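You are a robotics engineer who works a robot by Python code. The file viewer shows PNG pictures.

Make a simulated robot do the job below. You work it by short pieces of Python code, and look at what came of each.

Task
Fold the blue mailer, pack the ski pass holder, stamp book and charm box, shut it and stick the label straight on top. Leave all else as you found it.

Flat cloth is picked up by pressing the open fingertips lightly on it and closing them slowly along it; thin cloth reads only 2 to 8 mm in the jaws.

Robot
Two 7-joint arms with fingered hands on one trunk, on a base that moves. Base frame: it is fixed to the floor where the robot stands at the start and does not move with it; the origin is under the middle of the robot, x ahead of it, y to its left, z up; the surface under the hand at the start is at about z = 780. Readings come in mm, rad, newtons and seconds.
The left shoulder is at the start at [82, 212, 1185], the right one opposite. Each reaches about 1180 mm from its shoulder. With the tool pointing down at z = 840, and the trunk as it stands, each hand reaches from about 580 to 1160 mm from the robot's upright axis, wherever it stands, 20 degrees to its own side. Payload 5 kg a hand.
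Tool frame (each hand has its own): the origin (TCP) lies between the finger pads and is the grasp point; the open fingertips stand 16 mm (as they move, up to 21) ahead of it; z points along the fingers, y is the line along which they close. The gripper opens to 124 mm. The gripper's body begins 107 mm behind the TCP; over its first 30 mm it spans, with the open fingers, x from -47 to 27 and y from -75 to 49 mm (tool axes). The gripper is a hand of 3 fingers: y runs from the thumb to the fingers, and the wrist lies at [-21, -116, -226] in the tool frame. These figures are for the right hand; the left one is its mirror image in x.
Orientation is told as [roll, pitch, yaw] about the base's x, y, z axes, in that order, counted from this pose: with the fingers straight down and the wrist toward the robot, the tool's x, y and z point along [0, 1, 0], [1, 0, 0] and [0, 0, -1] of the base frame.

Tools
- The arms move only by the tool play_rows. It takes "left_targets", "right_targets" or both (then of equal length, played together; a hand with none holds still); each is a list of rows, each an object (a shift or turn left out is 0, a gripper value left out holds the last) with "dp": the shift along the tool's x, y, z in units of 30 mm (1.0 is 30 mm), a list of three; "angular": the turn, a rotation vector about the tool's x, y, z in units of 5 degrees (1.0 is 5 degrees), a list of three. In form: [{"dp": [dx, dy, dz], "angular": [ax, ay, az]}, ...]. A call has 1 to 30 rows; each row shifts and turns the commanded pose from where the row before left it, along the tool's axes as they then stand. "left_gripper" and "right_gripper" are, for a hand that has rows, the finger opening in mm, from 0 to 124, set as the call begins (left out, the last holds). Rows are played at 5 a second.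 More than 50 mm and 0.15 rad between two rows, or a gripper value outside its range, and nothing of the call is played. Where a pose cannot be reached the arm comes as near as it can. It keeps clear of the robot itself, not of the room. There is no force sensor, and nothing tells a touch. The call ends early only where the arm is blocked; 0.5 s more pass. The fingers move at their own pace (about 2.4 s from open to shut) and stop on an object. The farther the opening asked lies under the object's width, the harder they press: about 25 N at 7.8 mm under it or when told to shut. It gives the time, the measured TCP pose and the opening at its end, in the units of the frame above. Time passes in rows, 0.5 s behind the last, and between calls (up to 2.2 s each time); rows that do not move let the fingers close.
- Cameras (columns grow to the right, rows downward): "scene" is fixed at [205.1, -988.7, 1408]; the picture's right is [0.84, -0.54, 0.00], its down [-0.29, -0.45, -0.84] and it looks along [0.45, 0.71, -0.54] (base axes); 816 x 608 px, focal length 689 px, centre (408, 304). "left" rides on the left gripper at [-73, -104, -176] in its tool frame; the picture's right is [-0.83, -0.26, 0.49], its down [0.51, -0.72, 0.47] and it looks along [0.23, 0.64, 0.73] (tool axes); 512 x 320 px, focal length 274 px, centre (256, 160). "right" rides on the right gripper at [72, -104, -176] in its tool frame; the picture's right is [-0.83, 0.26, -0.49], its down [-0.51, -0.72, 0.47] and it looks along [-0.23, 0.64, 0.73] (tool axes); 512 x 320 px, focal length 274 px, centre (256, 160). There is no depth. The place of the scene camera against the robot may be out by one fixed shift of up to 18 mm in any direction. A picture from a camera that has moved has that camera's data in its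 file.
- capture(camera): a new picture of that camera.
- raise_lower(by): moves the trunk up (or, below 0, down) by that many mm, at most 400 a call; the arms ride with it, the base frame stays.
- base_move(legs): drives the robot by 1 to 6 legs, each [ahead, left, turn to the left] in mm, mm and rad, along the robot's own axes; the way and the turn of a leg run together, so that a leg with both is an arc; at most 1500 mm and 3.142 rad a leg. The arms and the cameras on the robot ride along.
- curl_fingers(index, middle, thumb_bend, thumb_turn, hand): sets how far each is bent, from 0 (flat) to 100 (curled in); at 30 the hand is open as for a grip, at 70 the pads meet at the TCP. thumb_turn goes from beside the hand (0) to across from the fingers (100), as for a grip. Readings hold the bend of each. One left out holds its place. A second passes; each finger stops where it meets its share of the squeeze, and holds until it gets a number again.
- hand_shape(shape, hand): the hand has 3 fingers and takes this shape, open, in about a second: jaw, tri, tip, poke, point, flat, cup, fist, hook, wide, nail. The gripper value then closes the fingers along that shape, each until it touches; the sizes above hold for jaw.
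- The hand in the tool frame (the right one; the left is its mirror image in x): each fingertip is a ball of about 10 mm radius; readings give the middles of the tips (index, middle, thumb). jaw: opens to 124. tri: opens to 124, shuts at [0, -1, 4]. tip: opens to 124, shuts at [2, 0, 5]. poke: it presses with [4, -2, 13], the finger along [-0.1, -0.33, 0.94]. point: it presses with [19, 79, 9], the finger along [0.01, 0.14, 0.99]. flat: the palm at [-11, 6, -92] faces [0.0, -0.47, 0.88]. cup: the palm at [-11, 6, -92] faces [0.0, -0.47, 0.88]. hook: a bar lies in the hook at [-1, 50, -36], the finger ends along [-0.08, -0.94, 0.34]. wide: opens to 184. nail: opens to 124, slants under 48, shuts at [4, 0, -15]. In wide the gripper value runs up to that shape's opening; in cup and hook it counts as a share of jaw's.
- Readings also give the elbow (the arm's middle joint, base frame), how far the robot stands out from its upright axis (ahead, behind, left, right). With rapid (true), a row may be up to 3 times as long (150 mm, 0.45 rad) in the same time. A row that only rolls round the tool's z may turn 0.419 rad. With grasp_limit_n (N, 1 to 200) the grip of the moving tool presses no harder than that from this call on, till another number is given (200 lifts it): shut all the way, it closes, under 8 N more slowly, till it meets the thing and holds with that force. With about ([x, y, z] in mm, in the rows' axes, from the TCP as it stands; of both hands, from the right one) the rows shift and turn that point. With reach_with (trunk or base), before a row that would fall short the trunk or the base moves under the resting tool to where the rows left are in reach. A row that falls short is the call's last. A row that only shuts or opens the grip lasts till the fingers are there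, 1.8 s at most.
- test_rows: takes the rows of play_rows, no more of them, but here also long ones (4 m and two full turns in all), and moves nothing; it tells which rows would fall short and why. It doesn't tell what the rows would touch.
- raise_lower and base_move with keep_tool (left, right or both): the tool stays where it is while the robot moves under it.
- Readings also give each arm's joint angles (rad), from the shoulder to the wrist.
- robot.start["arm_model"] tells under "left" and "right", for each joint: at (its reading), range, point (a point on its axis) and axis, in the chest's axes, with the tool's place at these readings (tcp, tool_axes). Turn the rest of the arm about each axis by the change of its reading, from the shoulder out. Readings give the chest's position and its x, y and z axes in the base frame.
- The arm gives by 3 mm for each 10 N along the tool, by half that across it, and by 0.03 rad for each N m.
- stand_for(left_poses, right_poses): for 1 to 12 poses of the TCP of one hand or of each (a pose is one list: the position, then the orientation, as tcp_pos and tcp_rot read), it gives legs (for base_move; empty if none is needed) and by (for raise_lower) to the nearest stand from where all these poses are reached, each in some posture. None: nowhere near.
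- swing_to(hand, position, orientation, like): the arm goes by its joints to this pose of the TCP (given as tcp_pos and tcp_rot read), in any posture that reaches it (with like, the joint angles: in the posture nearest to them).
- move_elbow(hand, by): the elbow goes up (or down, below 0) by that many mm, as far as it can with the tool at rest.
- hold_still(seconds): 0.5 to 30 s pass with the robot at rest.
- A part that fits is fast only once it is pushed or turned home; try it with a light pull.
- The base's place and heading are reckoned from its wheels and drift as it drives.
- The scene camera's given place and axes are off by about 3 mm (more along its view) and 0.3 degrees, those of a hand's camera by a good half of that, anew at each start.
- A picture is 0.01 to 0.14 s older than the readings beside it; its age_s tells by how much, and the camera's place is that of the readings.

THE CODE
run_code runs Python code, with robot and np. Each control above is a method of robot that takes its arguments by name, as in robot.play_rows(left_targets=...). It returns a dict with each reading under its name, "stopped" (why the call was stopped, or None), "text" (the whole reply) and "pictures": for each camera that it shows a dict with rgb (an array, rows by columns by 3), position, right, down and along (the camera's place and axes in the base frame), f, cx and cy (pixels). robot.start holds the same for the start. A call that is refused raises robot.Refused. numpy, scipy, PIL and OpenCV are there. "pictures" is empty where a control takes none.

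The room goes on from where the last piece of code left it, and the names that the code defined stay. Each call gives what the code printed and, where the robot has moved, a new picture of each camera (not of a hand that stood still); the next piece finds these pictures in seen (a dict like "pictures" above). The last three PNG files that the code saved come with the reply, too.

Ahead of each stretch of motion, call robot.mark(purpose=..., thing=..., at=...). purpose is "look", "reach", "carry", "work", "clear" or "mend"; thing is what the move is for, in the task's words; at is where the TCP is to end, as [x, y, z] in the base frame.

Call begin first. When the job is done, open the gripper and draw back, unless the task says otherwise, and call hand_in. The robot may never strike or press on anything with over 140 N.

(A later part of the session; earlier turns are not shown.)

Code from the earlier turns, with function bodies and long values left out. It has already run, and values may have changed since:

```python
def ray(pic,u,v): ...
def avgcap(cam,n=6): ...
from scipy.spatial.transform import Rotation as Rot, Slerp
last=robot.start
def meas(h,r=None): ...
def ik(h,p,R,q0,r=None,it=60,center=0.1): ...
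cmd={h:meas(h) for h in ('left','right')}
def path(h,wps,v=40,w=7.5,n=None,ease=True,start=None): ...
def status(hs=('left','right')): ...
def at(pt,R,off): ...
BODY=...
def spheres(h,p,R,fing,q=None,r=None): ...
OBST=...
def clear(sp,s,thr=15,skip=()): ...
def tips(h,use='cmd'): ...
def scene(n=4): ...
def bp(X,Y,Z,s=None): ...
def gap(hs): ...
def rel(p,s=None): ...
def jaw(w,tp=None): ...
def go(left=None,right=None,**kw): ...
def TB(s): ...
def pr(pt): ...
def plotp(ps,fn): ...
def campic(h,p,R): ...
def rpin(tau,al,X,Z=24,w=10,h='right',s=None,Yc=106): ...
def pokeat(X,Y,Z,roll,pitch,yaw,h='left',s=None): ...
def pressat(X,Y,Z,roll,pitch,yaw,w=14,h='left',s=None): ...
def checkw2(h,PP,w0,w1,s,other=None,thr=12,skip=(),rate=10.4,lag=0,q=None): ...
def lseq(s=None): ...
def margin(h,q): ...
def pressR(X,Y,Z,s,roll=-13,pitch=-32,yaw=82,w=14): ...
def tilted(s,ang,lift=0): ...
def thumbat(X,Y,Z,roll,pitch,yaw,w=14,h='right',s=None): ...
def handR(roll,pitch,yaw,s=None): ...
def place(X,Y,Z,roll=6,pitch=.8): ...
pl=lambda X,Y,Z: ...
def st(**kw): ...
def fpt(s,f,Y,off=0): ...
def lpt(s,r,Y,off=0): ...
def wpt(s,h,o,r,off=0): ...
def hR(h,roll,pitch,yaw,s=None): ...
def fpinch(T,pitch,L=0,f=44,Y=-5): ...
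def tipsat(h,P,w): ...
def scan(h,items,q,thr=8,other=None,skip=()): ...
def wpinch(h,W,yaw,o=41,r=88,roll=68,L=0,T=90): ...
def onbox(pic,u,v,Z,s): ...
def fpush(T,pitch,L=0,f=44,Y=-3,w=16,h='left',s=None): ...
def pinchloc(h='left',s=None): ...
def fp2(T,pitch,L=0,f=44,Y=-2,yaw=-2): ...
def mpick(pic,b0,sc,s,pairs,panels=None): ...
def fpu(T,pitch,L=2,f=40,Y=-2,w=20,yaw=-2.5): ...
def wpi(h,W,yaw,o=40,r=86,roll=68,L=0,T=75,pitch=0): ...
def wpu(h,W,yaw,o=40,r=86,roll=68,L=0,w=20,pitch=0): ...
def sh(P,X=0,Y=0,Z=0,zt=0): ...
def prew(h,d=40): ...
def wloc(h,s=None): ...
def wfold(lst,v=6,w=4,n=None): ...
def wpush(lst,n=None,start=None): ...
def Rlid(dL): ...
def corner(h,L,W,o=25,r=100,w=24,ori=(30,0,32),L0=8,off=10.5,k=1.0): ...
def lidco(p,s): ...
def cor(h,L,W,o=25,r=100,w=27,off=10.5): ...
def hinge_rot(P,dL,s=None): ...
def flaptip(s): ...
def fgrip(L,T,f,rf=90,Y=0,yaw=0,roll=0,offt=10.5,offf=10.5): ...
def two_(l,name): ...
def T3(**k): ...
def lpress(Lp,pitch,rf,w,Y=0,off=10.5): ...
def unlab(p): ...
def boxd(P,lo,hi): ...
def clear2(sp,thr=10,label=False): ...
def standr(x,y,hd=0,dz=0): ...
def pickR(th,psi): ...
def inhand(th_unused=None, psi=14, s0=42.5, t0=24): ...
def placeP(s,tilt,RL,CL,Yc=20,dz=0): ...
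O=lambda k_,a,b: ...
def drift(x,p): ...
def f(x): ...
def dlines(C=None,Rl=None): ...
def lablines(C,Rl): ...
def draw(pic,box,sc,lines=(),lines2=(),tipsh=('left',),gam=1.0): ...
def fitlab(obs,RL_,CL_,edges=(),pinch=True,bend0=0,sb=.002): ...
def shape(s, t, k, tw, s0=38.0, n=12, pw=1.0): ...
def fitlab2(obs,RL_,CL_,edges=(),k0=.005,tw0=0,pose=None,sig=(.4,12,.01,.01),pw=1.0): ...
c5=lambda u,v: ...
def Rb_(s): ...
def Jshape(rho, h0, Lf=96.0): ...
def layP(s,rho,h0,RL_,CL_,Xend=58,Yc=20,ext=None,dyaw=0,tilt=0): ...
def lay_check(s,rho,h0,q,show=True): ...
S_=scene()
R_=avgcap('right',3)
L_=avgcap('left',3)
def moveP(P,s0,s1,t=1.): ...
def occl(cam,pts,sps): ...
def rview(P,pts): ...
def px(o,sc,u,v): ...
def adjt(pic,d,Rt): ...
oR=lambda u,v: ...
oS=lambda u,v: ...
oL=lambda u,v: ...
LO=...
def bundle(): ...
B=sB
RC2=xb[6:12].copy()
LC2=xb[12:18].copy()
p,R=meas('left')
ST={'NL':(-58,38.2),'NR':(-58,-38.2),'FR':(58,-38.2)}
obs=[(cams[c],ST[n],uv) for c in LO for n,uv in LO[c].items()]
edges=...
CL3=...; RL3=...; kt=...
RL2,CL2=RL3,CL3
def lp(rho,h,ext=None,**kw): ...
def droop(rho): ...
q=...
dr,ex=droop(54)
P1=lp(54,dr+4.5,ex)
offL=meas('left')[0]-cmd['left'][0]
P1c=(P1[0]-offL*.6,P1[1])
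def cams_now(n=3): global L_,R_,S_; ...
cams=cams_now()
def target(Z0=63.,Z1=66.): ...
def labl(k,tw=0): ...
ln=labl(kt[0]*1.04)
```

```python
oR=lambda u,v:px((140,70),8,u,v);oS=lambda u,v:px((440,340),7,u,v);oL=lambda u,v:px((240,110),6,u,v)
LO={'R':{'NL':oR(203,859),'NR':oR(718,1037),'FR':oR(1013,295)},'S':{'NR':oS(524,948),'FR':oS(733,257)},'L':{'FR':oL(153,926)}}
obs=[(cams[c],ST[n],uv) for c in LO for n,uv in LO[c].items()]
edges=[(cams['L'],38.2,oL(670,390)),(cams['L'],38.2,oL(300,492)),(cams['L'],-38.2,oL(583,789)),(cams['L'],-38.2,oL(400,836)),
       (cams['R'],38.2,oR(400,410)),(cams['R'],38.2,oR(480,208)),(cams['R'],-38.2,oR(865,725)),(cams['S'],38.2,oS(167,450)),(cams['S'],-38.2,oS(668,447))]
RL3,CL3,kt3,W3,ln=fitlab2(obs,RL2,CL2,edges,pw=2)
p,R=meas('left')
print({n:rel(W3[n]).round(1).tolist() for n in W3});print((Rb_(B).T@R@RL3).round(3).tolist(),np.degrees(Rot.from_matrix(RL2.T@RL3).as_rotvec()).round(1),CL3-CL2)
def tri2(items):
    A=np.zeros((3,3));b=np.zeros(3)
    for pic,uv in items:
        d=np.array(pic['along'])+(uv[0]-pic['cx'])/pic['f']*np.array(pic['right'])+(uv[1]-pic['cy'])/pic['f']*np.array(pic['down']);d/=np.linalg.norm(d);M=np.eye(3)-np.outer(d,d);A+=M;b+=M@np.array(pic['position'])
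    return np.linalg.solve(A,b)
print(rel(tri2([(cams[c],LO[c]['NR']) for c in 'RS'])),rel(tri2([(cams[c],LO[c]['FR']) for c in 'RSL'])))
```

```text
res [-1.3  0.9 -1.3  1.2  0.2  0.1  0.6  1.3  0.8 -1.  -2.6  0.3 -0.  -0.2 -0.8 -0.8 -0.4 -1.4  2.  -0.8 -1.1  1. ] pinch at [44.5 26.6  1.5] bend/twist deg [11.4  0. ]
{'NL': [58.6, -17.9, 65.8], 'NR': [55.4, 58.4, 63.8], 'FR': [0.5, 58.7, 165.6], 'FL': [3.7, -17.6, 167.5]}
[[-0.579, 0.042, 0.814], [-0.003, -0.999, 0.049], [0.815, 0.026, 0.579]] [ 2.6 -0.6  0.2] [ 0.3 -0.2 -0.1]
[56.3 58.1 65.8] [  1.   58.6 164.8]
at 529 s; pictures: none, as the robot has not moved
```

```python
RL2,CL2=RL3,CL3
offL=meas('left')[0]-cmd['left'][0]
def cL(P,f=1.): return (P[0]-offL*f,P[1])
wp=[cL(lp(54.5,84.5,45.5,Xend=57.5)),cL(lp(57,79,54,Xend=57.5)),cL(lp(60,73,None,Xend=57.5)),cL(lp(64,63,None,Xend=57.5))]
PP=path('left',wp,v=6,w=2);print(len(PP))
q=np.array(last['left_joint angles'])
for p,R in PP:
    q,e=ik('left',p,R,q,center=.02,it=25);print(p.round(0),round(e,1),clear2(spheres('left',p+offL,R,jaw(0),q),22))
robot.mark(purpose="work",thing="label",at=[float(x) for x in PP[-1][0]])
r=go(left=PP,quiet=True);status(['left'])
cams=cams_now()
draw(cams['R'],(140,80,300,220),8,(),target()).save('b.png');draw(cams['L'],(240,110,450,300),5,(),target()).save('c.png');draw(cams['S'],(440,340,600,510),7,(),target()).save('a.png')
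```

```text
8
[ 608. -503.  942.] 0.0 {('cam', 'mat'): 14.4}
[ 610. -502.  939.] 0.0 {('cam', 'mat'): 9.8, ('cam', 'table'): 17.6}
[ 615. -499.  936.] 0.0 {('cam', 'mat'): 9.5, ('cam', 'table'): 17.3}
[ 619. -497.  933.] 0.0 {('cam', 'mat'): 9.5, ('cam', 'table'): 17.3}
[ 623. -495.  929.] 0.0 {('cam', 'mat'): 9.9, ('cam', 'table'): 17.7}
[ 627. -494.  925.] 0.0 {('cam', 'mat'): 9.8, ('cam', 'table'): 17.6}
[ 630. -492.  921.] 0.0 {('cam', 'mat'): 9.3, ('cam', 'table'): 17.1}
[ 632. -491.  919.] 0.0 {('cam', 'mat'): 9.0, ('cam', 'table'): 16.8}
left tcp [ 631.2 -492.1  917.6] rpy [  82.8  -25.1 -170. ] | off cmd [-0.3 -0.7 -1.2] [-0.   0.1  0.1] | open 2.8 wide [70.0, 70.0, 72.0, 100.0]
   tips [[-8.1, 11.1, 3.9], [16.3, 10.3, 3.3], [-0.5, -4.9, 2.0]] -> [[618.2, -497.3, 914.6], [629.5, -497.8, 936.2], [635.6, -493.3, 914.8]] q [1.522, 0.412, -1.255, 1.428, -0.29, 0.841, 0.239] elbow [533.0, 145.9, 944.6]
at 531 s; pictures: scene, left, b.png, c.png, a.png
```

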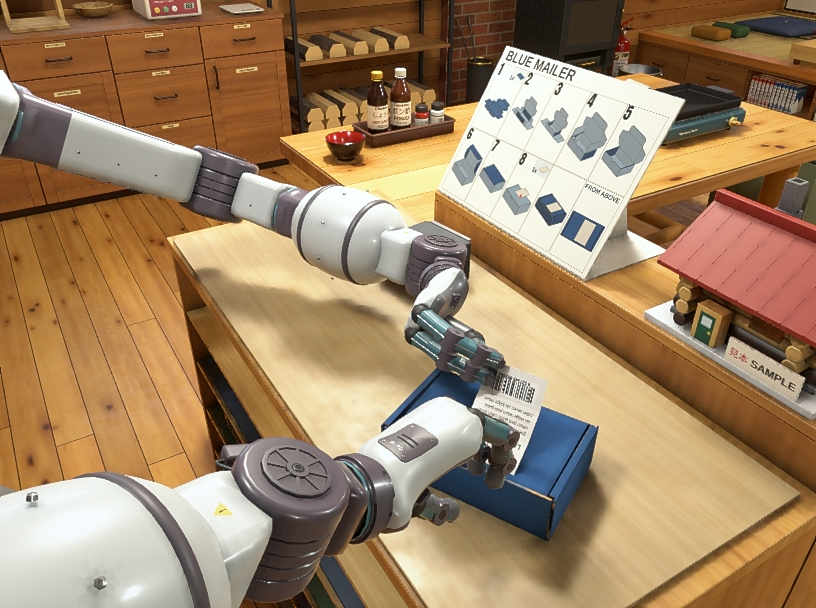

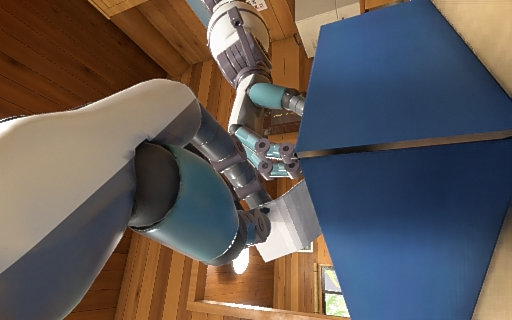

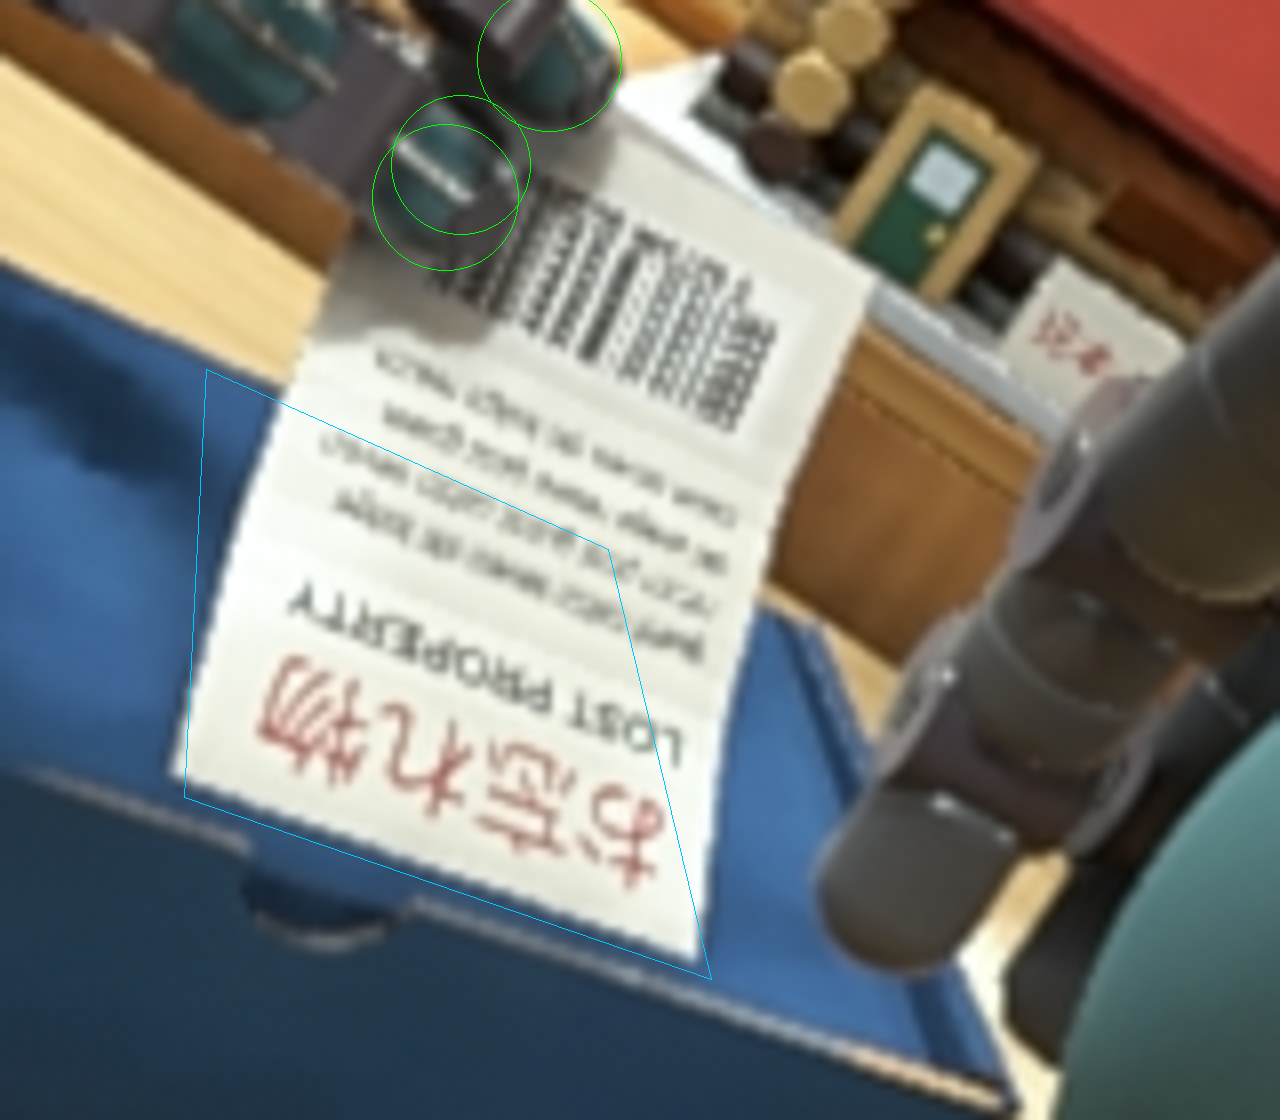

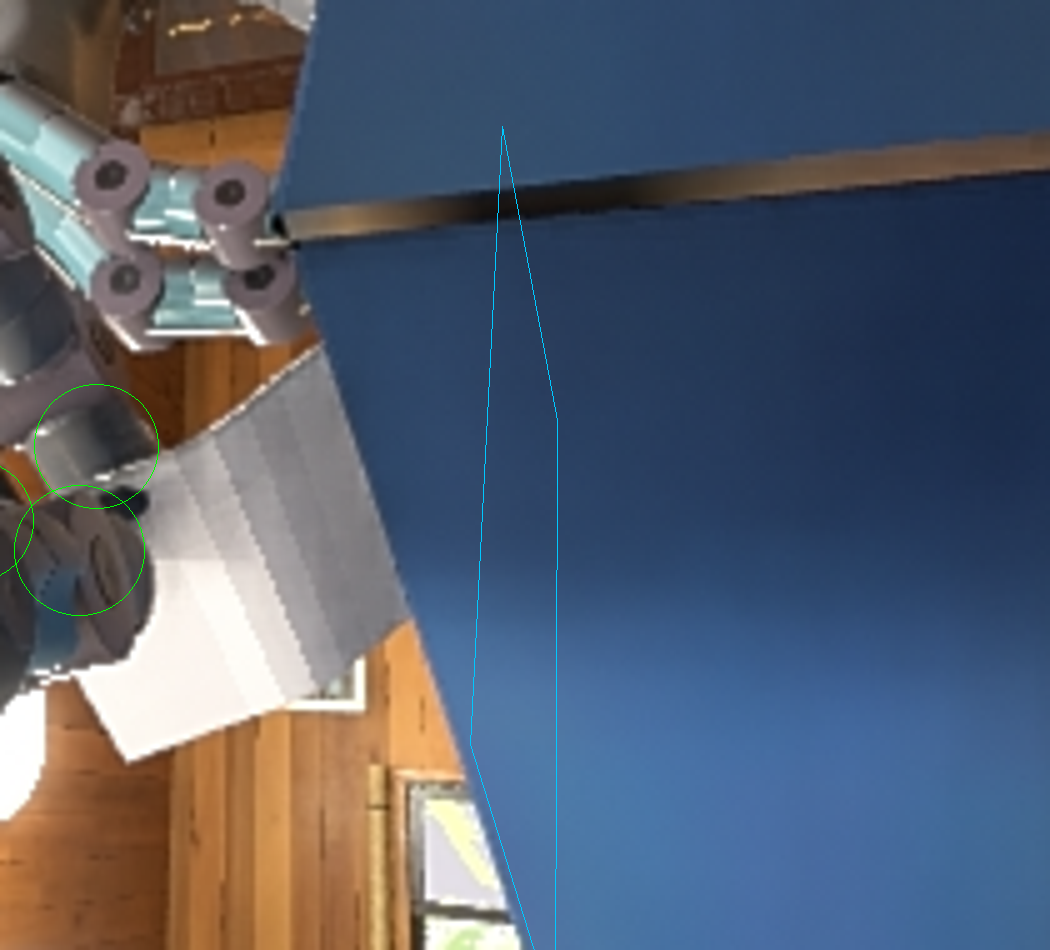

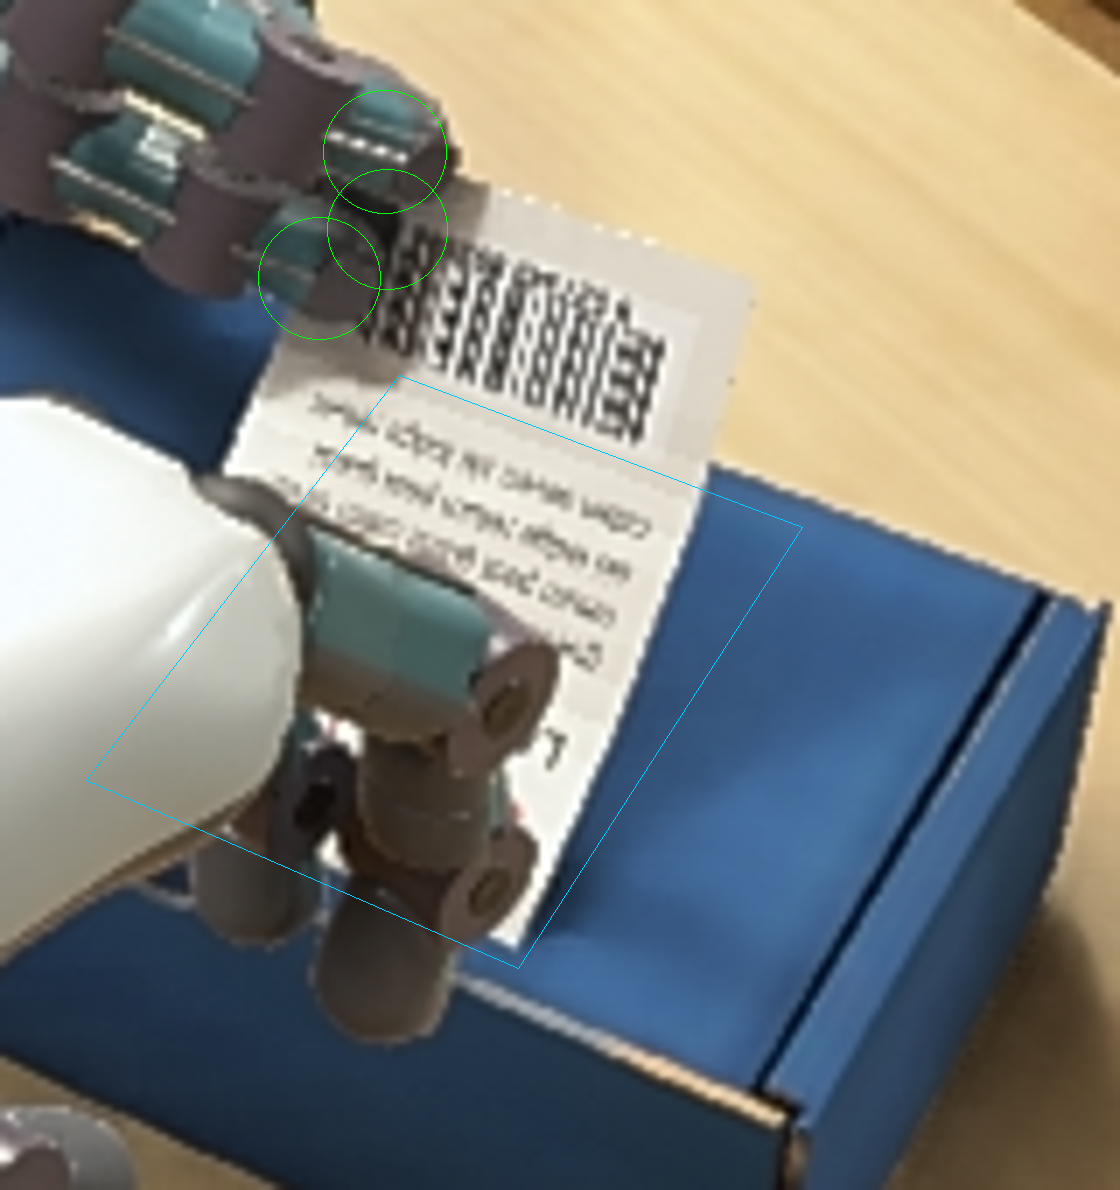

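```python
oR=lambda u,v:px((140,80),8,u,v);oS=lambda u,v:px((440,340),7,u,v);oL=lambda u,v:px((240,110),5,u,v)
print('NR',rel(tri2([(cams['R'],oR(695,962)),(cams['S'],oS(516,949))])))
print('FR',rel(tri2([(cams['R'],oR(875,270)),(cams['S'],oS(755,280)),(cams['L'],oL(128,763))])))
for Z in (63,64,65,66): print(Z,onbox(cams['R'],*oR(170,772),Z,B).round(1),onbox(cams['R'],*oR(695,962),Z,B).round(1),onbox(cams['S'],*oS(516,949),Z,B).round(1))
p,R=meas('left');print('model tab',[rel(p+R@(CL2+RL2@np.array([s,t,0]))).round(1) for s,t in[(38,38.2),(38,-38.2),(58,-38.2),(58,38.2)]])
def onY(pic,uv,Y):
    o,d=ray(pic,*uv);a=rel(o);b=rel(o+d)-a;return a+b*(Y-a[1])/b[1]
print('left edge (L cam)',[onY(cams['L'],oL(*uv),-18.5).round(1).tolist() for uv in[(170,452),(213,430),(260,397),(322,347)]])
print('right edge (L cam)',[onY(cams['L'],oL(*uv),58).round(1).tolist() for uv in[(128,763),(283,706),(345,672),(412,620)]])
print('right edge (S cam)',[onY(cams['S'],oS(*uv),58).round(1).tolist() for uv in[(755,280),(709,462),(660,610),(610,735),(560,850),(516,949)]])
print('right edge (R cam)',[onY(cams['R'],oR(*uv),58).round(1).tolist() for uv in[(875,270),(790,485),(757,600),(725,715),(710,850),(695,962)]])
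```

```text
NR [54.7 56.3 62.9]
FR [-22.7  55.5 142. ]
63 [ 53.8 -20.1  63. ] [55.1 56.2 63. ] [54.6 56.3 63. ]
64 [ 55.4 -20.5  64. ] [56.7 55.2 64. ] [55.5 56.6 64. ]
65 [ 56.9 -20.9  65. ] [58.2 54.3 65. ] [56.4 56.9 65. ]
66 [ 58.4 -21.4  66. ] [59.7 53.4 66. ] [57.3 57.2 66. ]
model tab [array([-14.4, -19.7, 126. ]), array([-14.5,  56.7, 125.9]), array([-23.3,  56.7, 143.9]), array([-23.2, -19.7, 143.9])]
left edge (L cam) [[-12.3, -18.5, 110.8], [-8.4, -18.5, 104.7], [-2.3, -18.5, 98.2], [7.4, -18.5, 89.6]]
right edge (L cam) [[-21.2, 58.0, 141.2], [-8.6, 58.0, 113.0], [-1.3, 58.0, 102.0], [9.9, 58.0, 90.2]]
right edge (S cam) [[-12.7, 58.0, 150.9], [-2.4, 58.0, 121.4], [12.0, 58.0, 101.3], [28.2, 58.0, 87.8], [44.9, 58.0, 77.0], [59.5, 58.0, 68.3]]
right edge (R cam) [[-28.1, 58.0, 141.9], [-9.6, 58.0, 109.6], [3.6, 58.0, 95.0], [16.7, 58.0, 81.2], [37.0, 58.0, 70.1], [52.1, 58.0, 61.0]]
at 531 s; pictures: none, as the robot has not moved
```

```python
offL=np.array([-.3,-.7,-1.2])
wp=[cL(lp(69,53,None,Xend=59,Yc=20.6)),cL(lp(74,43,None,Xend=60,Yc=21.2))]
PP=path('left',wp,v=6,w=2.5);print(len(PP))
q=np.array(last['left_joint angles'])
for p,R in PP:
    q,e=ik('left',p,R,q,center=.02,it=25);sp=spheres('left',p+offL,R,jaw(0),q);print(p.round(0),round(e,1),clear2(sp,22),clear(sp,B,20,skip=tuple(OBST)))
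robot.mark(purpose="work",thing="label",at=[float(x) for x in PP[-1][0]])
r=go(left=PP,quiet=True);status(['left'])
cams=cams_now()
draw(cams['R'],(140,80,300,220),8,(),target()).save('b.png');draw(cams['L'],(240,110,450,300),5,(),target()).save('c.png');draw(cams['S'],(440,340,600,510),7,(),target()).save('a.png')
```

```text
6
[ 632. -492.  917.] 0.0 {('cam', 'mat'): 9.3, ('cam', 'table'): 17.1} {}
[ 633. -492.  913.] 0.0 {('cam', 'mat'): 10.1, ('cam', 'table'): 17.9} {}
[ 634. -492.  909.] 0.0 {('cam', 'mat'): 10.9, ('cam', 'table'): 18.7} {}
[ 635. -492.  905.] 0.0 {('cam', 'mat'): 11.9, ('cam', 'table'): 19.7} {}
[ 636. -492.  901.] 0.0 {('cam', 'mat'): 12.9, ('cam', 'table'): 20.7} {}
[ 636. -492.  900.] 0.0 {('cam', 'mat'): 13.4, ('cam', 'table'): 21.2} {}
left tcp [ 634.7 -493.9  899.2] rpy [  79.9  -15.2 -169. ] | off cmd [-1.6 -1.8 -0.3] [ 0.2 -0.1  0. ] | open 2.9 wide [70.0, 70.0, 72.0, 100.0]
   tips [[-8.1, 11.1, 3.9], [16.3, 10.3, 3.3], [-0.5, -4.9, 2.0]] -> [[622.4, -498.7, 893.8], [630.1, -501.0, 916.8], [639.5, -494.9, 897.1]] q [1.581, 0.424, -1.321, 1.438, -0.394, 0.808, 0.225] elbow [542.0, 150.4, 962.2]
at 532 s; pictures: scene, left, b.png, c.png, a.png
```

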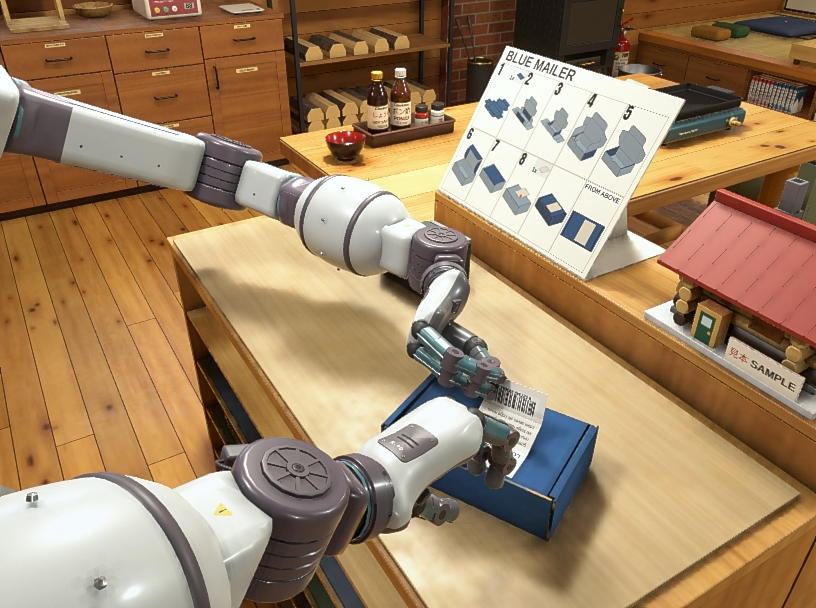

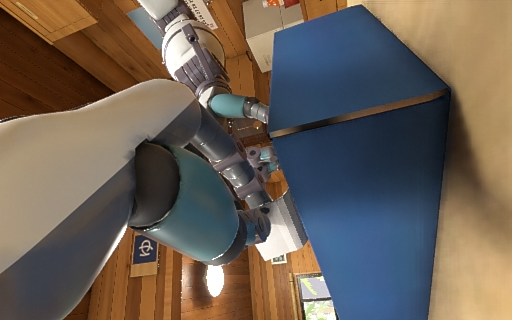

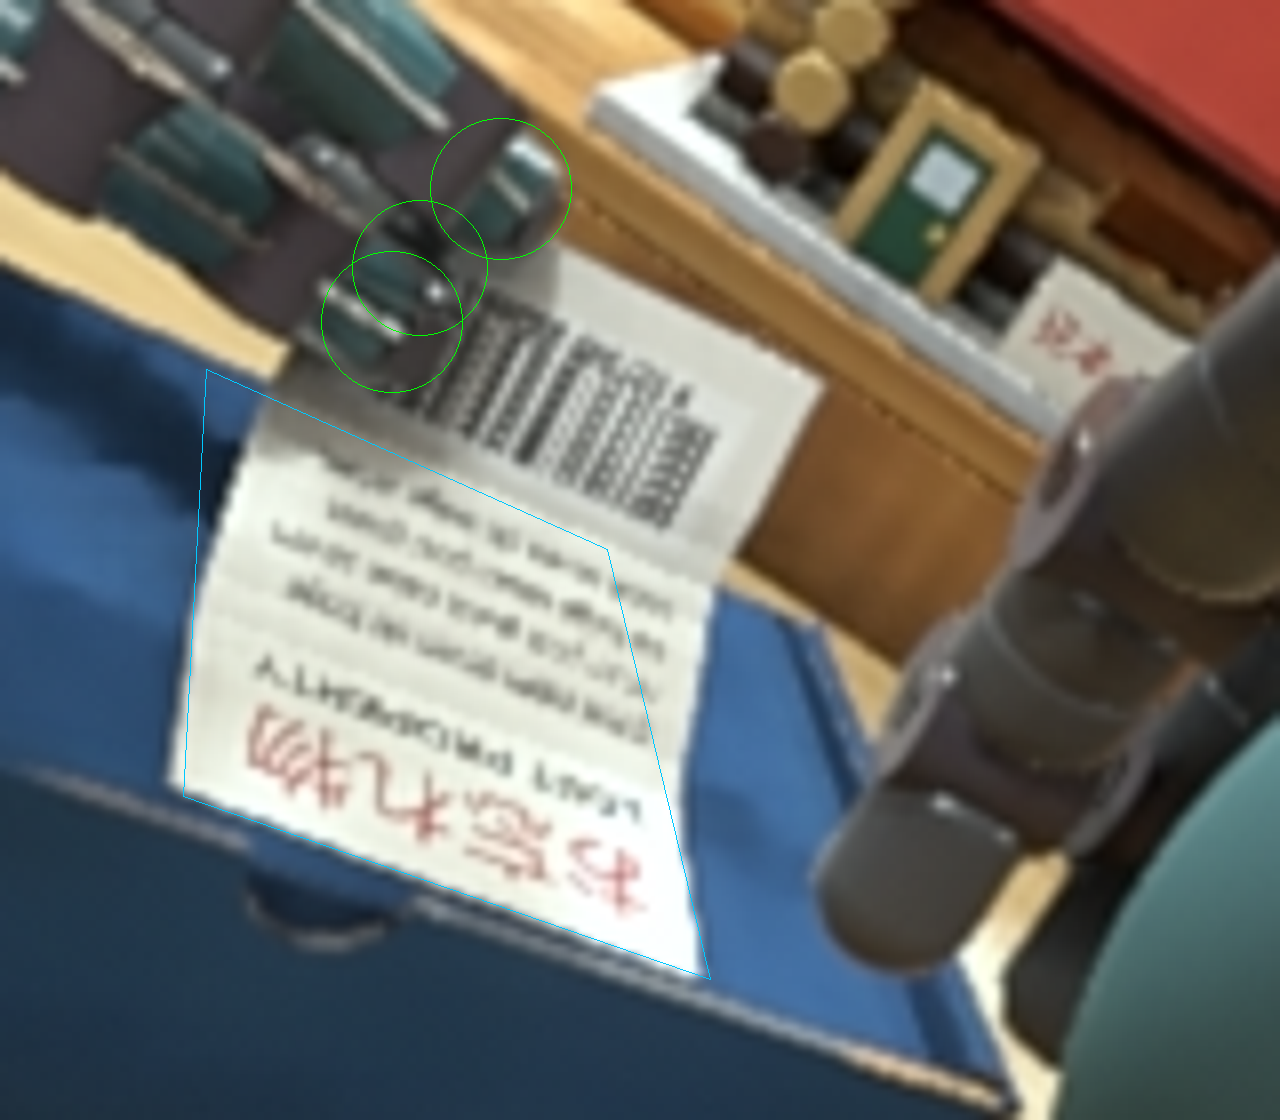

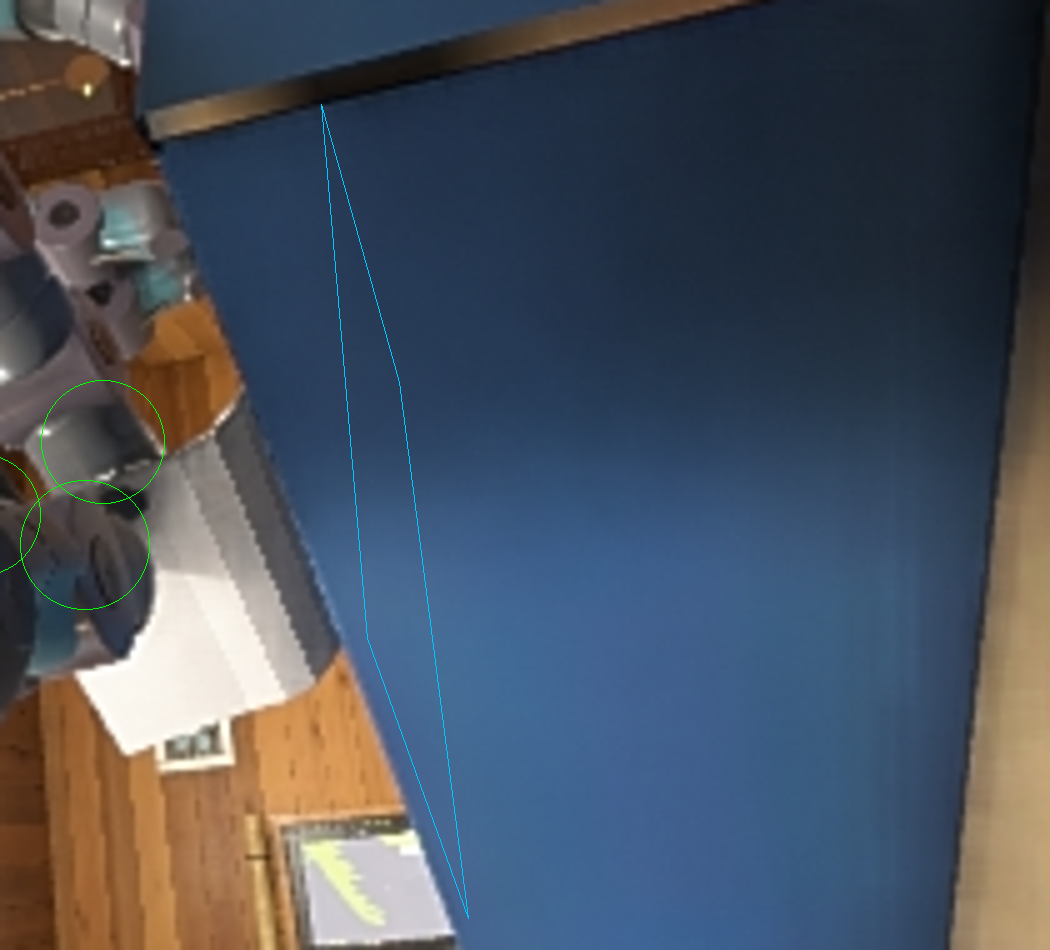

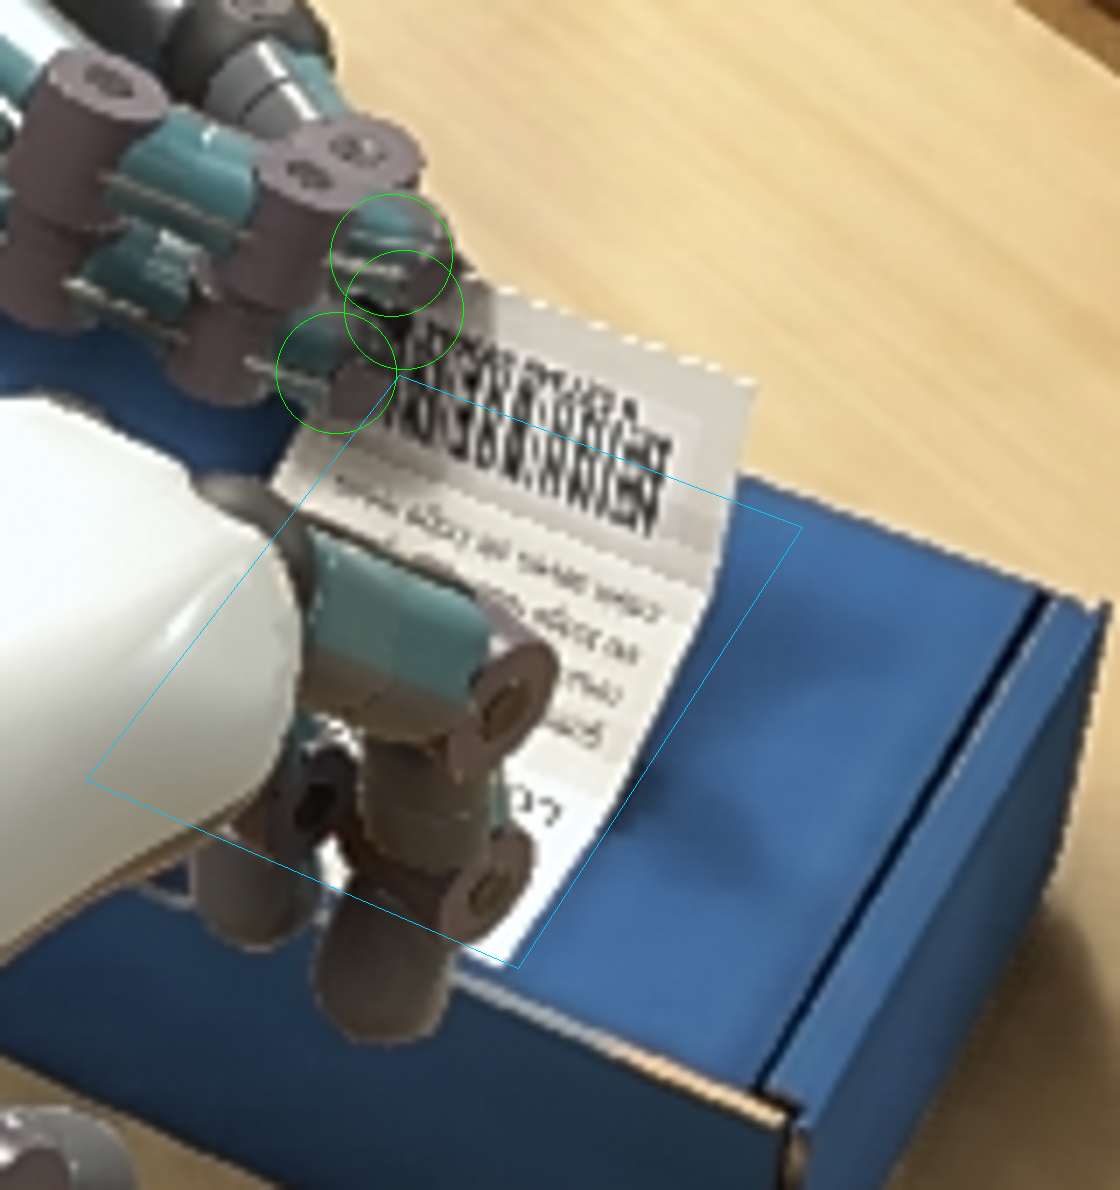

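```python
for Z in (63,64): print(Z,onbox(cams['R'],*oR(167,786),Z,B).round(1),onbox(cams['R'],*oR(698,980),Z,B).round(1),onbox(cams['S'],*oS(503,966),Z,B).round(1),onbox(cams['R'],*oR(180,650),Z+2,B).round(1),onbox(cams['R'],*oR(682,820),Z+2,B).round(1))
tpR=np.array(last['right_fingertips']);fm=(tpR[0]+tpR[1])/2;print(fm)
Rt=handR(0,-18,-5)
def TK(Z,X=45,Y=18.5,R=None): return at(bp(X,Y,Z),Rt if R is None else R,fm)
spl=spheres('left',*meas('left'),jaw(0),np.array(last['left_joint angles']))
PA=path('right',[TK(100,X=62,Y=21),TK(84),TK(77)],v=18,w=4)
PA2=path('right',[TK(66)],n=3,start=PA[-1],ease=False)
q=np.array(last['right_joint angles'])
for p,R in PA+PA2:
    q,e=ik('right',p,R,q,center=.02,it=25);sp=spheres('right',p,R,jaw(30),q);print(p.round(0),round(e,1),q.round(2),clear2(sp,25),clear(sp,B,12,skip=tuple(OBST)),gap([sp,spl]))
print([rel(p+R@t).round(1) for t in tpR])
```

```text
63 [ 57.  -20.3  63. ] [59.1 55.9 63. ] [58.9 56.  63. ] [ 28.7 -20.3  65. ] [22.8 59.1 65. ]
64 [ 58.5 -20.8  64. ] [60.6 55.  64. ] [59.8 56.4 64. ] [ 30.4 -20.7  66. ] [24.5 58.2 66. ]
[-3.7 25.3  5. ]
[ 513. -599.  896.] 0.0 [ 0.4  1.6 -0.2  2.2  0.3 -0.2  1.1] {} {} (100.9, 'index', 'middle')
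[ 520. -589.  895.] 0.0 [-0.1  1.7  0.2  2.2  0.4 -0.2  1.1] {} {} (86.9, 'index', 'middle')
[ 527. -580.  893.] 0.0 [-0.1  1.8  0.2  2.2  0.4 -0.2  1.1] {} {} (73.1, 'index', 'middle')
[ 535. -572.  890.] 0.0 [-0.2  1.8  0.3  2.1  0.4 -0.1  1.1] {} {} (59.8, 'index', 'middle')
[ 543. -565.  886.] 0.0 [-0.2  1.9  0.3  2.1  0.5 -0.1  1.1] {} {} (47.2, 'index', 'middle')
[ 553. -557.  881.] 0.0 [-0.2  2.   0.3  2.1  0.5 -0.1  1.1] {} {} (35.6, 'index', 'middle')
[ 561. -552.  869.] 0.0 [-0.3  2.   0.4  2.1  0.5 -0.1  1.1] {} {('index', 'L'): 11.3, ('middle', 'L'): 10.9} (27.8, 'index', 'middle')
[ 561. -552.  862.] 0.0 [-0.4  1.9  0.4  2.1  0.5 -0.1  1.1] {} {('index', 'L'): 4.3, ('middle', 'L'): 3.9} (25.6, 'index', 'index')
[ 561. -552.  858.] 0.0 [-0.4  1.9  0.5  2.1  0.5 -0.1  1.1] {} {('middle', 'F'): 10.6, ('index', 'L'): 0.6, ('middle', 'L'): 0.2} (24.8, 'index', 'index')
[ 561. -552.  854.] 0.0 [-0.4  1.9  0.5  2.1  0.5 -0.1  1.1] {} {('index', 'F'): 11.9, ('middle', 'F'): 9.3, ('index', 'L'): -3.0, ('middle', 'L'): -3.5, ('middle', 'T'): 11.3} (24.3, 'index', 'index')
[ 561. -552.  851.] 0.0 [-0.4  1.9  0.5  2.1  0.4 -0.1  1.1] {} {('index', 'F'): 10.6, ('middle', 'F'): 8.1, ('index', 'L'): -6.7, ('middle', 'L'): -7.1, ('middle', 'T'): 10.2} (24.1, 'index', 'index')
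[array([43.4,  6.4, 66.5]), array([46.6, 30.6, 65.5]), array([93.9, 10.6, 51.4])]
at 532 s; pictures: none, as the robot has not moved
```

```python
from scipy.ndimage import map_coordinates
def edgepts(pic,A,Bp,n=14,half=3.0,ch=0):
    # sub-pixel edge between two picture points (largest step in one colour channel)
    A=np.array(A,float);Bp=np.array(Bp,float);d=(Bp-A)/np.linalg.norm(Bp-A);nn=np.array([-d[1],d[0]]);ts=np.linspace(-half,half,49);out=[]
    im=np.array(pic['rgb'],float)[...,ch]
    for a in np.linspace(0,1,n):
        c=A+a*(Bp-A);v=np.mean([map_coordinates(im,((c+k*d)[None]+ts[:,None]*nn-.5).T[::-1],order=1) for k in(-1,0,1)],0)
        lo,hi=v[:5].mean(),v[-5:].mean();f=np.clip((v-lo)/(hi-lo),0,1);out.append(c+nn*(half-f.mean()*2*half))
    return np.array(out)
print('FR',rel(tri2([(cams['R'],oR(825,382)),(cams['S'],oS(757,383)),(cams['L'],oL(124,757))])).round(1))
E=edgepts(cams['R'],oR(195,795),oR(670,968),half=2);Q=np.array([onbox(cams['R'],*e,63.3,B) for e in E]);k=np.polyfit(Q[:,1],Q[:,0],1);print('end edge',np.degrees(k[0]).round(2),k[1].round(1))
for Z in (63.3,):
    E=edgepts(cams['R'],oR(169,770),oR(178,665),n=5);print([onbox(cams['R'],*e,Z,B).round(1).tolist() for e in E])
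    E=edgepts(cams['S'],oS(515,945),oS(580,855),n=5);print([onbox(cams['S'],*e,Z,B).round(1).tolist() for e in E])
    E=edgepts(cams['R'],oR(697,955),oR(686,850),n=5);print([onbox(cams['R'],*e,Z,B).round(1).tolist() for e in E])
print('hinge pt',rel(tri2([(cams['R'],oR(718,588)),(cams['S'],oS(712,598)),(cams['L'],oL(312,690))])).round(1))
p,R=meas('left');print('model tab',[rel(p+R@(CL2+RL2@np.array([s,t,0]))).round(1) for s,t in[(38,38.2),(38,-38.2),(58,-38.2),(58,38.2)]])
```

```text
FR [-22.3  58.5 123.6]
end edge 1.47 58.0
[[53.8, -20.1, 63.3], [48.0, -19.8, 63.3], [41.9, -19.3, 63.3], [35.6, -19.1, 63.3], [29.0, -18.6, 63.3]]
[[54.3, 56.2, 63.3], [48.6, 56.4, 63.3], [42.8, 56.6, 63.3], [36.9, 56.5, 63.3], [31.0, 56.6, 63.3]]
[[53.6, 56.9, 63.3], [47.4, 57.9, 63.3], [41.4, 58.0, 63.3], [34.6, 59.1, 63.3], [28.2, 59.4, 63.3]]
hinge pt [-12.6  59.2  87.1]
model tab [array([-17.5, -16.6, 106.9]), array([-17.5,  59.8, 106.7]), array([-23. ,  59.9, 126. ]), array([-23. , -16.5, 126.1])]
at 532 s; pictures: none, as the robot has not moved
```

```python
c=bp(10,19,63);dR=Rot.from_euler('z',1.5,degrees=True).as_matrix();L0=cmd['left'];L1=(c+dR@(L0[0]-c)+Rb_(B)@np.array([-.3,0,-1.]),dR@L0[1])
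PA=path('right',[TK(100,X=62,Y=21),TK(84),TK(79)],v=18,w=4)
PL=path('left',[L1],n=4);PL+=[L1]*(len(PA)-4)
robot.mark(purpose="reach",thing="label",at=[float(x) for x in PA[-1][0]])
r=go(left=PL,right=PA,quiet=True);status()
print([rel(t).round(1) for t in tips('right','meas')])
cams=cams_now()
draw(cams['R'],(150,90,330,250),7,(),target(),tipsh=('left','right')).save('b.png');draw(cams['S'],(420,340,610,520),6,(),target(),tipsh=('left','right')).save('a.png')
```

```text
left tcp [ 632.3 -492.8  897.1] rpy [  79.8  -15.1 -167.6] | off cmd [-3.2 -1.3 -1.4] [ 0.3 -0.2 -0.1] | open 2.9 wide [70.0, 70.0, 72.0, 100.0]
   tips [[-9.3, 10.2, 4.4], [16.3, 10.3, 3.3], [-0.5, -4.9, 2.0]] -> [[620.7, -498.1, 890.2], [627.8, -500.1, 914.7], [637.1, -493.7, 895.0]] q [1.574, 0.435, -1.323, 1.463, -0.4, 0.77, 0.227] elbow [539.1, 155.4, 964.0]
right tcp [ 560.1 -552.7  862.8] rpy [ -0.2 -18.2  20.7] | off cmd [-1.3 -0.8 -0.9] [-0.1 -0.2 -0. ] | open 30.2 wide [60.0, 60.0, 60.0, 100.0]
   tips [[8.5, 26.0, 4.8], [-15.8, 24.6, 5.3], [0.0, -26.2, 3.7]] -> [[581.6, -535.5, 866.3], [589.1, -558.6, 865.5], [537.9, -561.1, 851.1]] q [0.902, 1.225, -0.499, 2.072, 1.23, -0.663, 0.002] elbow [-24.2, -761.2, 1029.7]
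[array([44.9,  6.6, 78.6]), array([48.2, 30.7, 77.7]), array([95.4, 10.8, 63.4])]
at 534 s; pictures: scene, right, b.png, a.png
```

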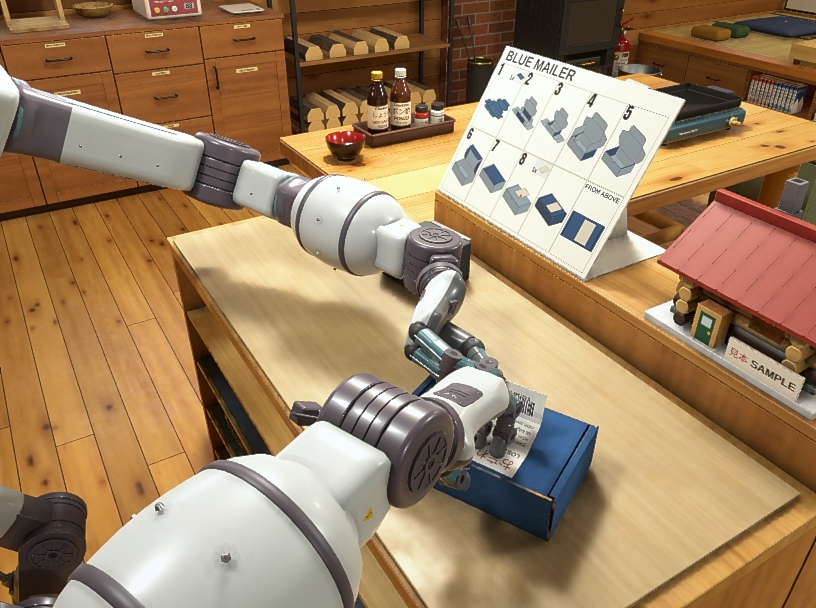

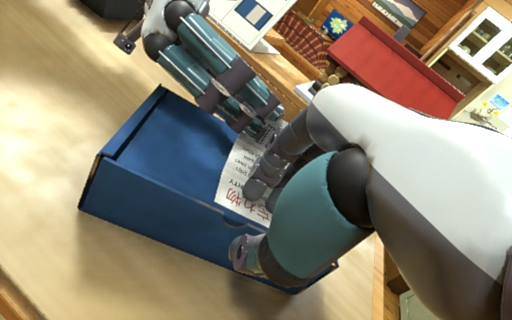

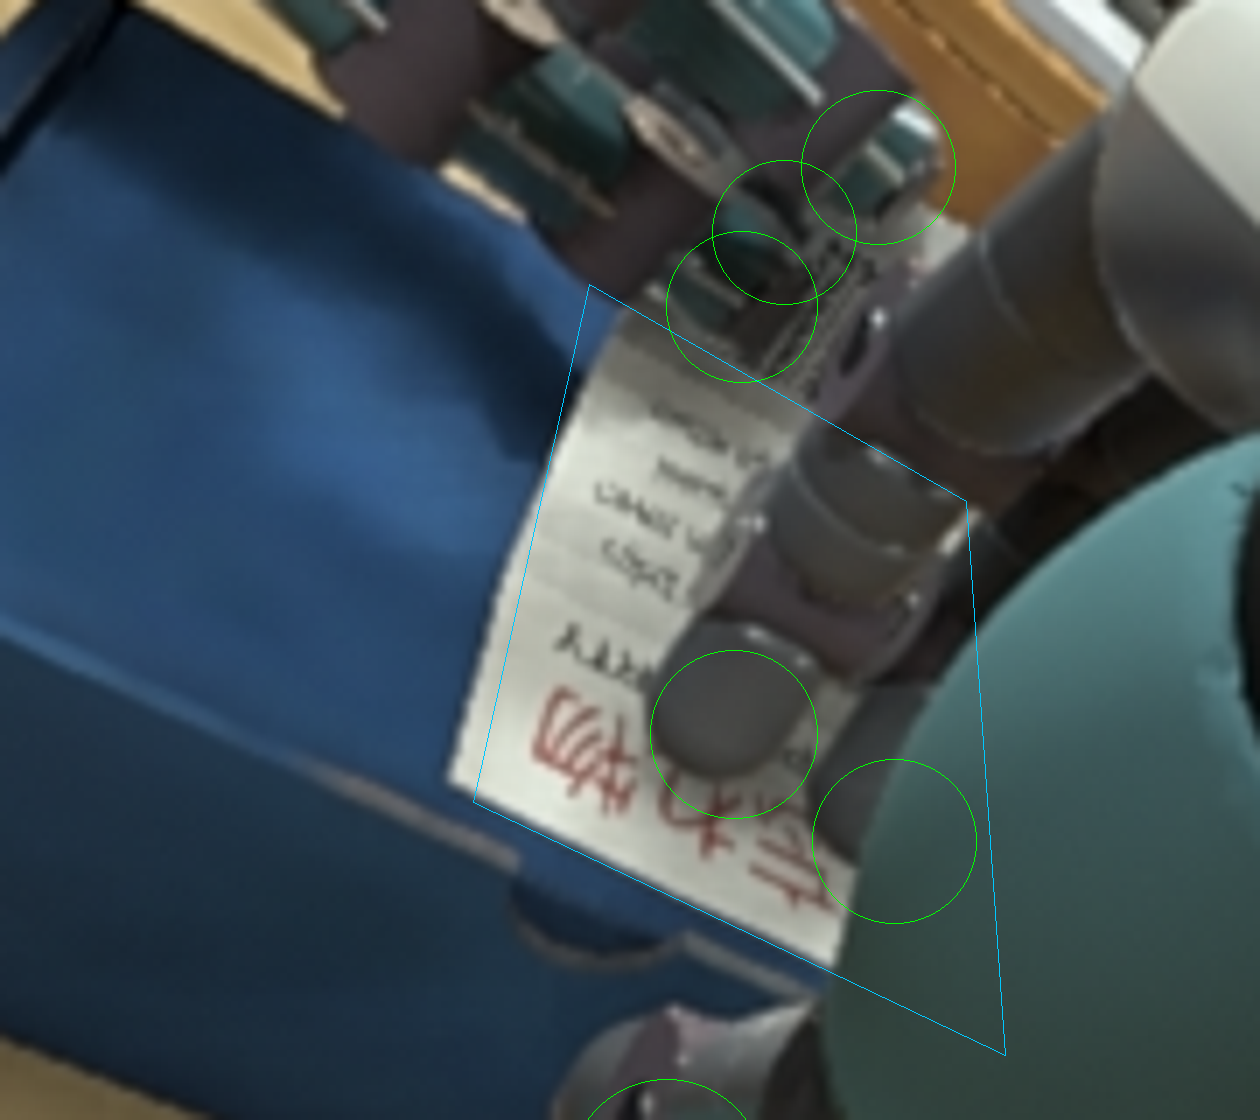

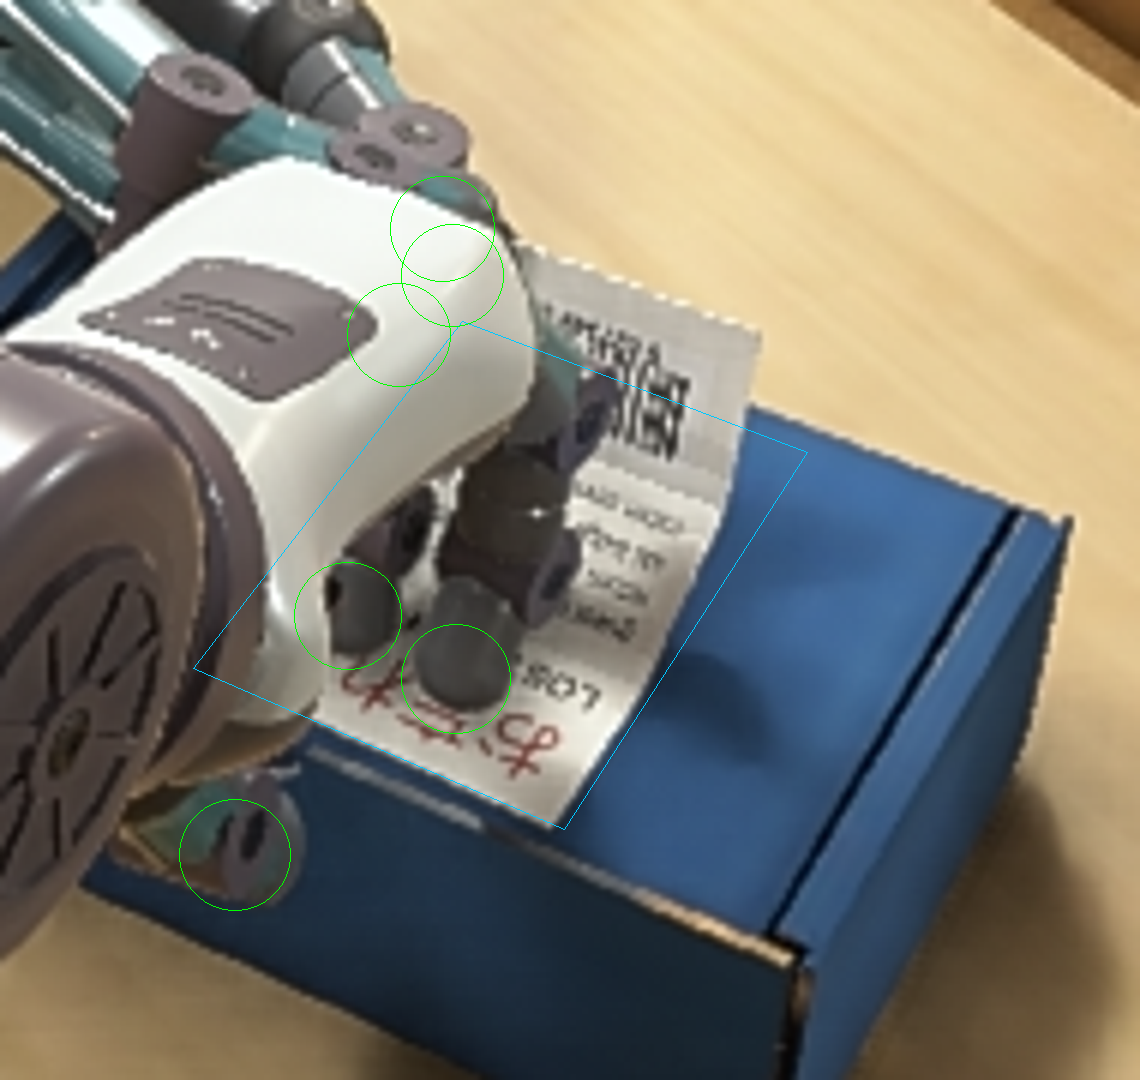

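```python
PP=path('right',[TK(65)],n=4)
robot.mark(purpose="work",thing="label",at=[float(x) for x in PP[-1][0]])
r=go(right=PP+[PP[-1]],quiet=True);status()
print([rel(t).round(1) for t in tips('right','meas')])
cams=cams_now()
draw(cams['R'],(150,90,330,250),7,(),target(),tipsh=('left','right')).save('b.png');draw(cams['S'],(420,340,610,520),6,(),target(),tipsh=('left','right')).save('a.png')
```

```text
left tcp [ 633.2 -491.3  897.6] rpy [  79.8  -15.1 -167.6] | off cmd [-2.3  0.2 -0.9] [ 0.3 -0.2 -0.1] | open 2.9 wide [70.0, 70.0, 72.0, 100.0]
   tips [[-9.3, 10.2, 4.4], [16.3, 10.3, 3.3], [-0.5, -4.9, 2.0]] -> [[621.6, -496.6, 890.7], [628.7, -498.6, 915.2], [638.0, -492.2, 895.5]] q [1.574, 0.435, -1.323, 1.461, -0.4, 0.77, 0.227] elbow [542.8, 155.6, 962.9]
right tcp [ 561.4 -551.9  857. ] rpy [ -0.2 -19.   20.8] | off cmd [ 0.  -0.   7.3] [ 0.2 -1.   0. ] | open 31.2 wide [60.0, 60.0, 60.0, 100.0]
   tips [[8.5, 26.0, 4.8], [-16.0, 24.4, 4.5], [0.0, -26.2, 3.7]] -> [[582.8, -534.7, 860.9], [590.0, -558.2, 860.7], [539.4, -560.3, 845.0]] q [0.883, 1.222, -0.499, 2.068, 1.218, -0.635, -0.002] elbow [-27.1, -760.7, 1026.9]
[array([43.4,  6.5, 73.2]), array([47.1, 30.7, 73. ]), array([93.7, 10.7, 57.2])]
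at 536 s; pictures: scene, right, b.png, a.png
```

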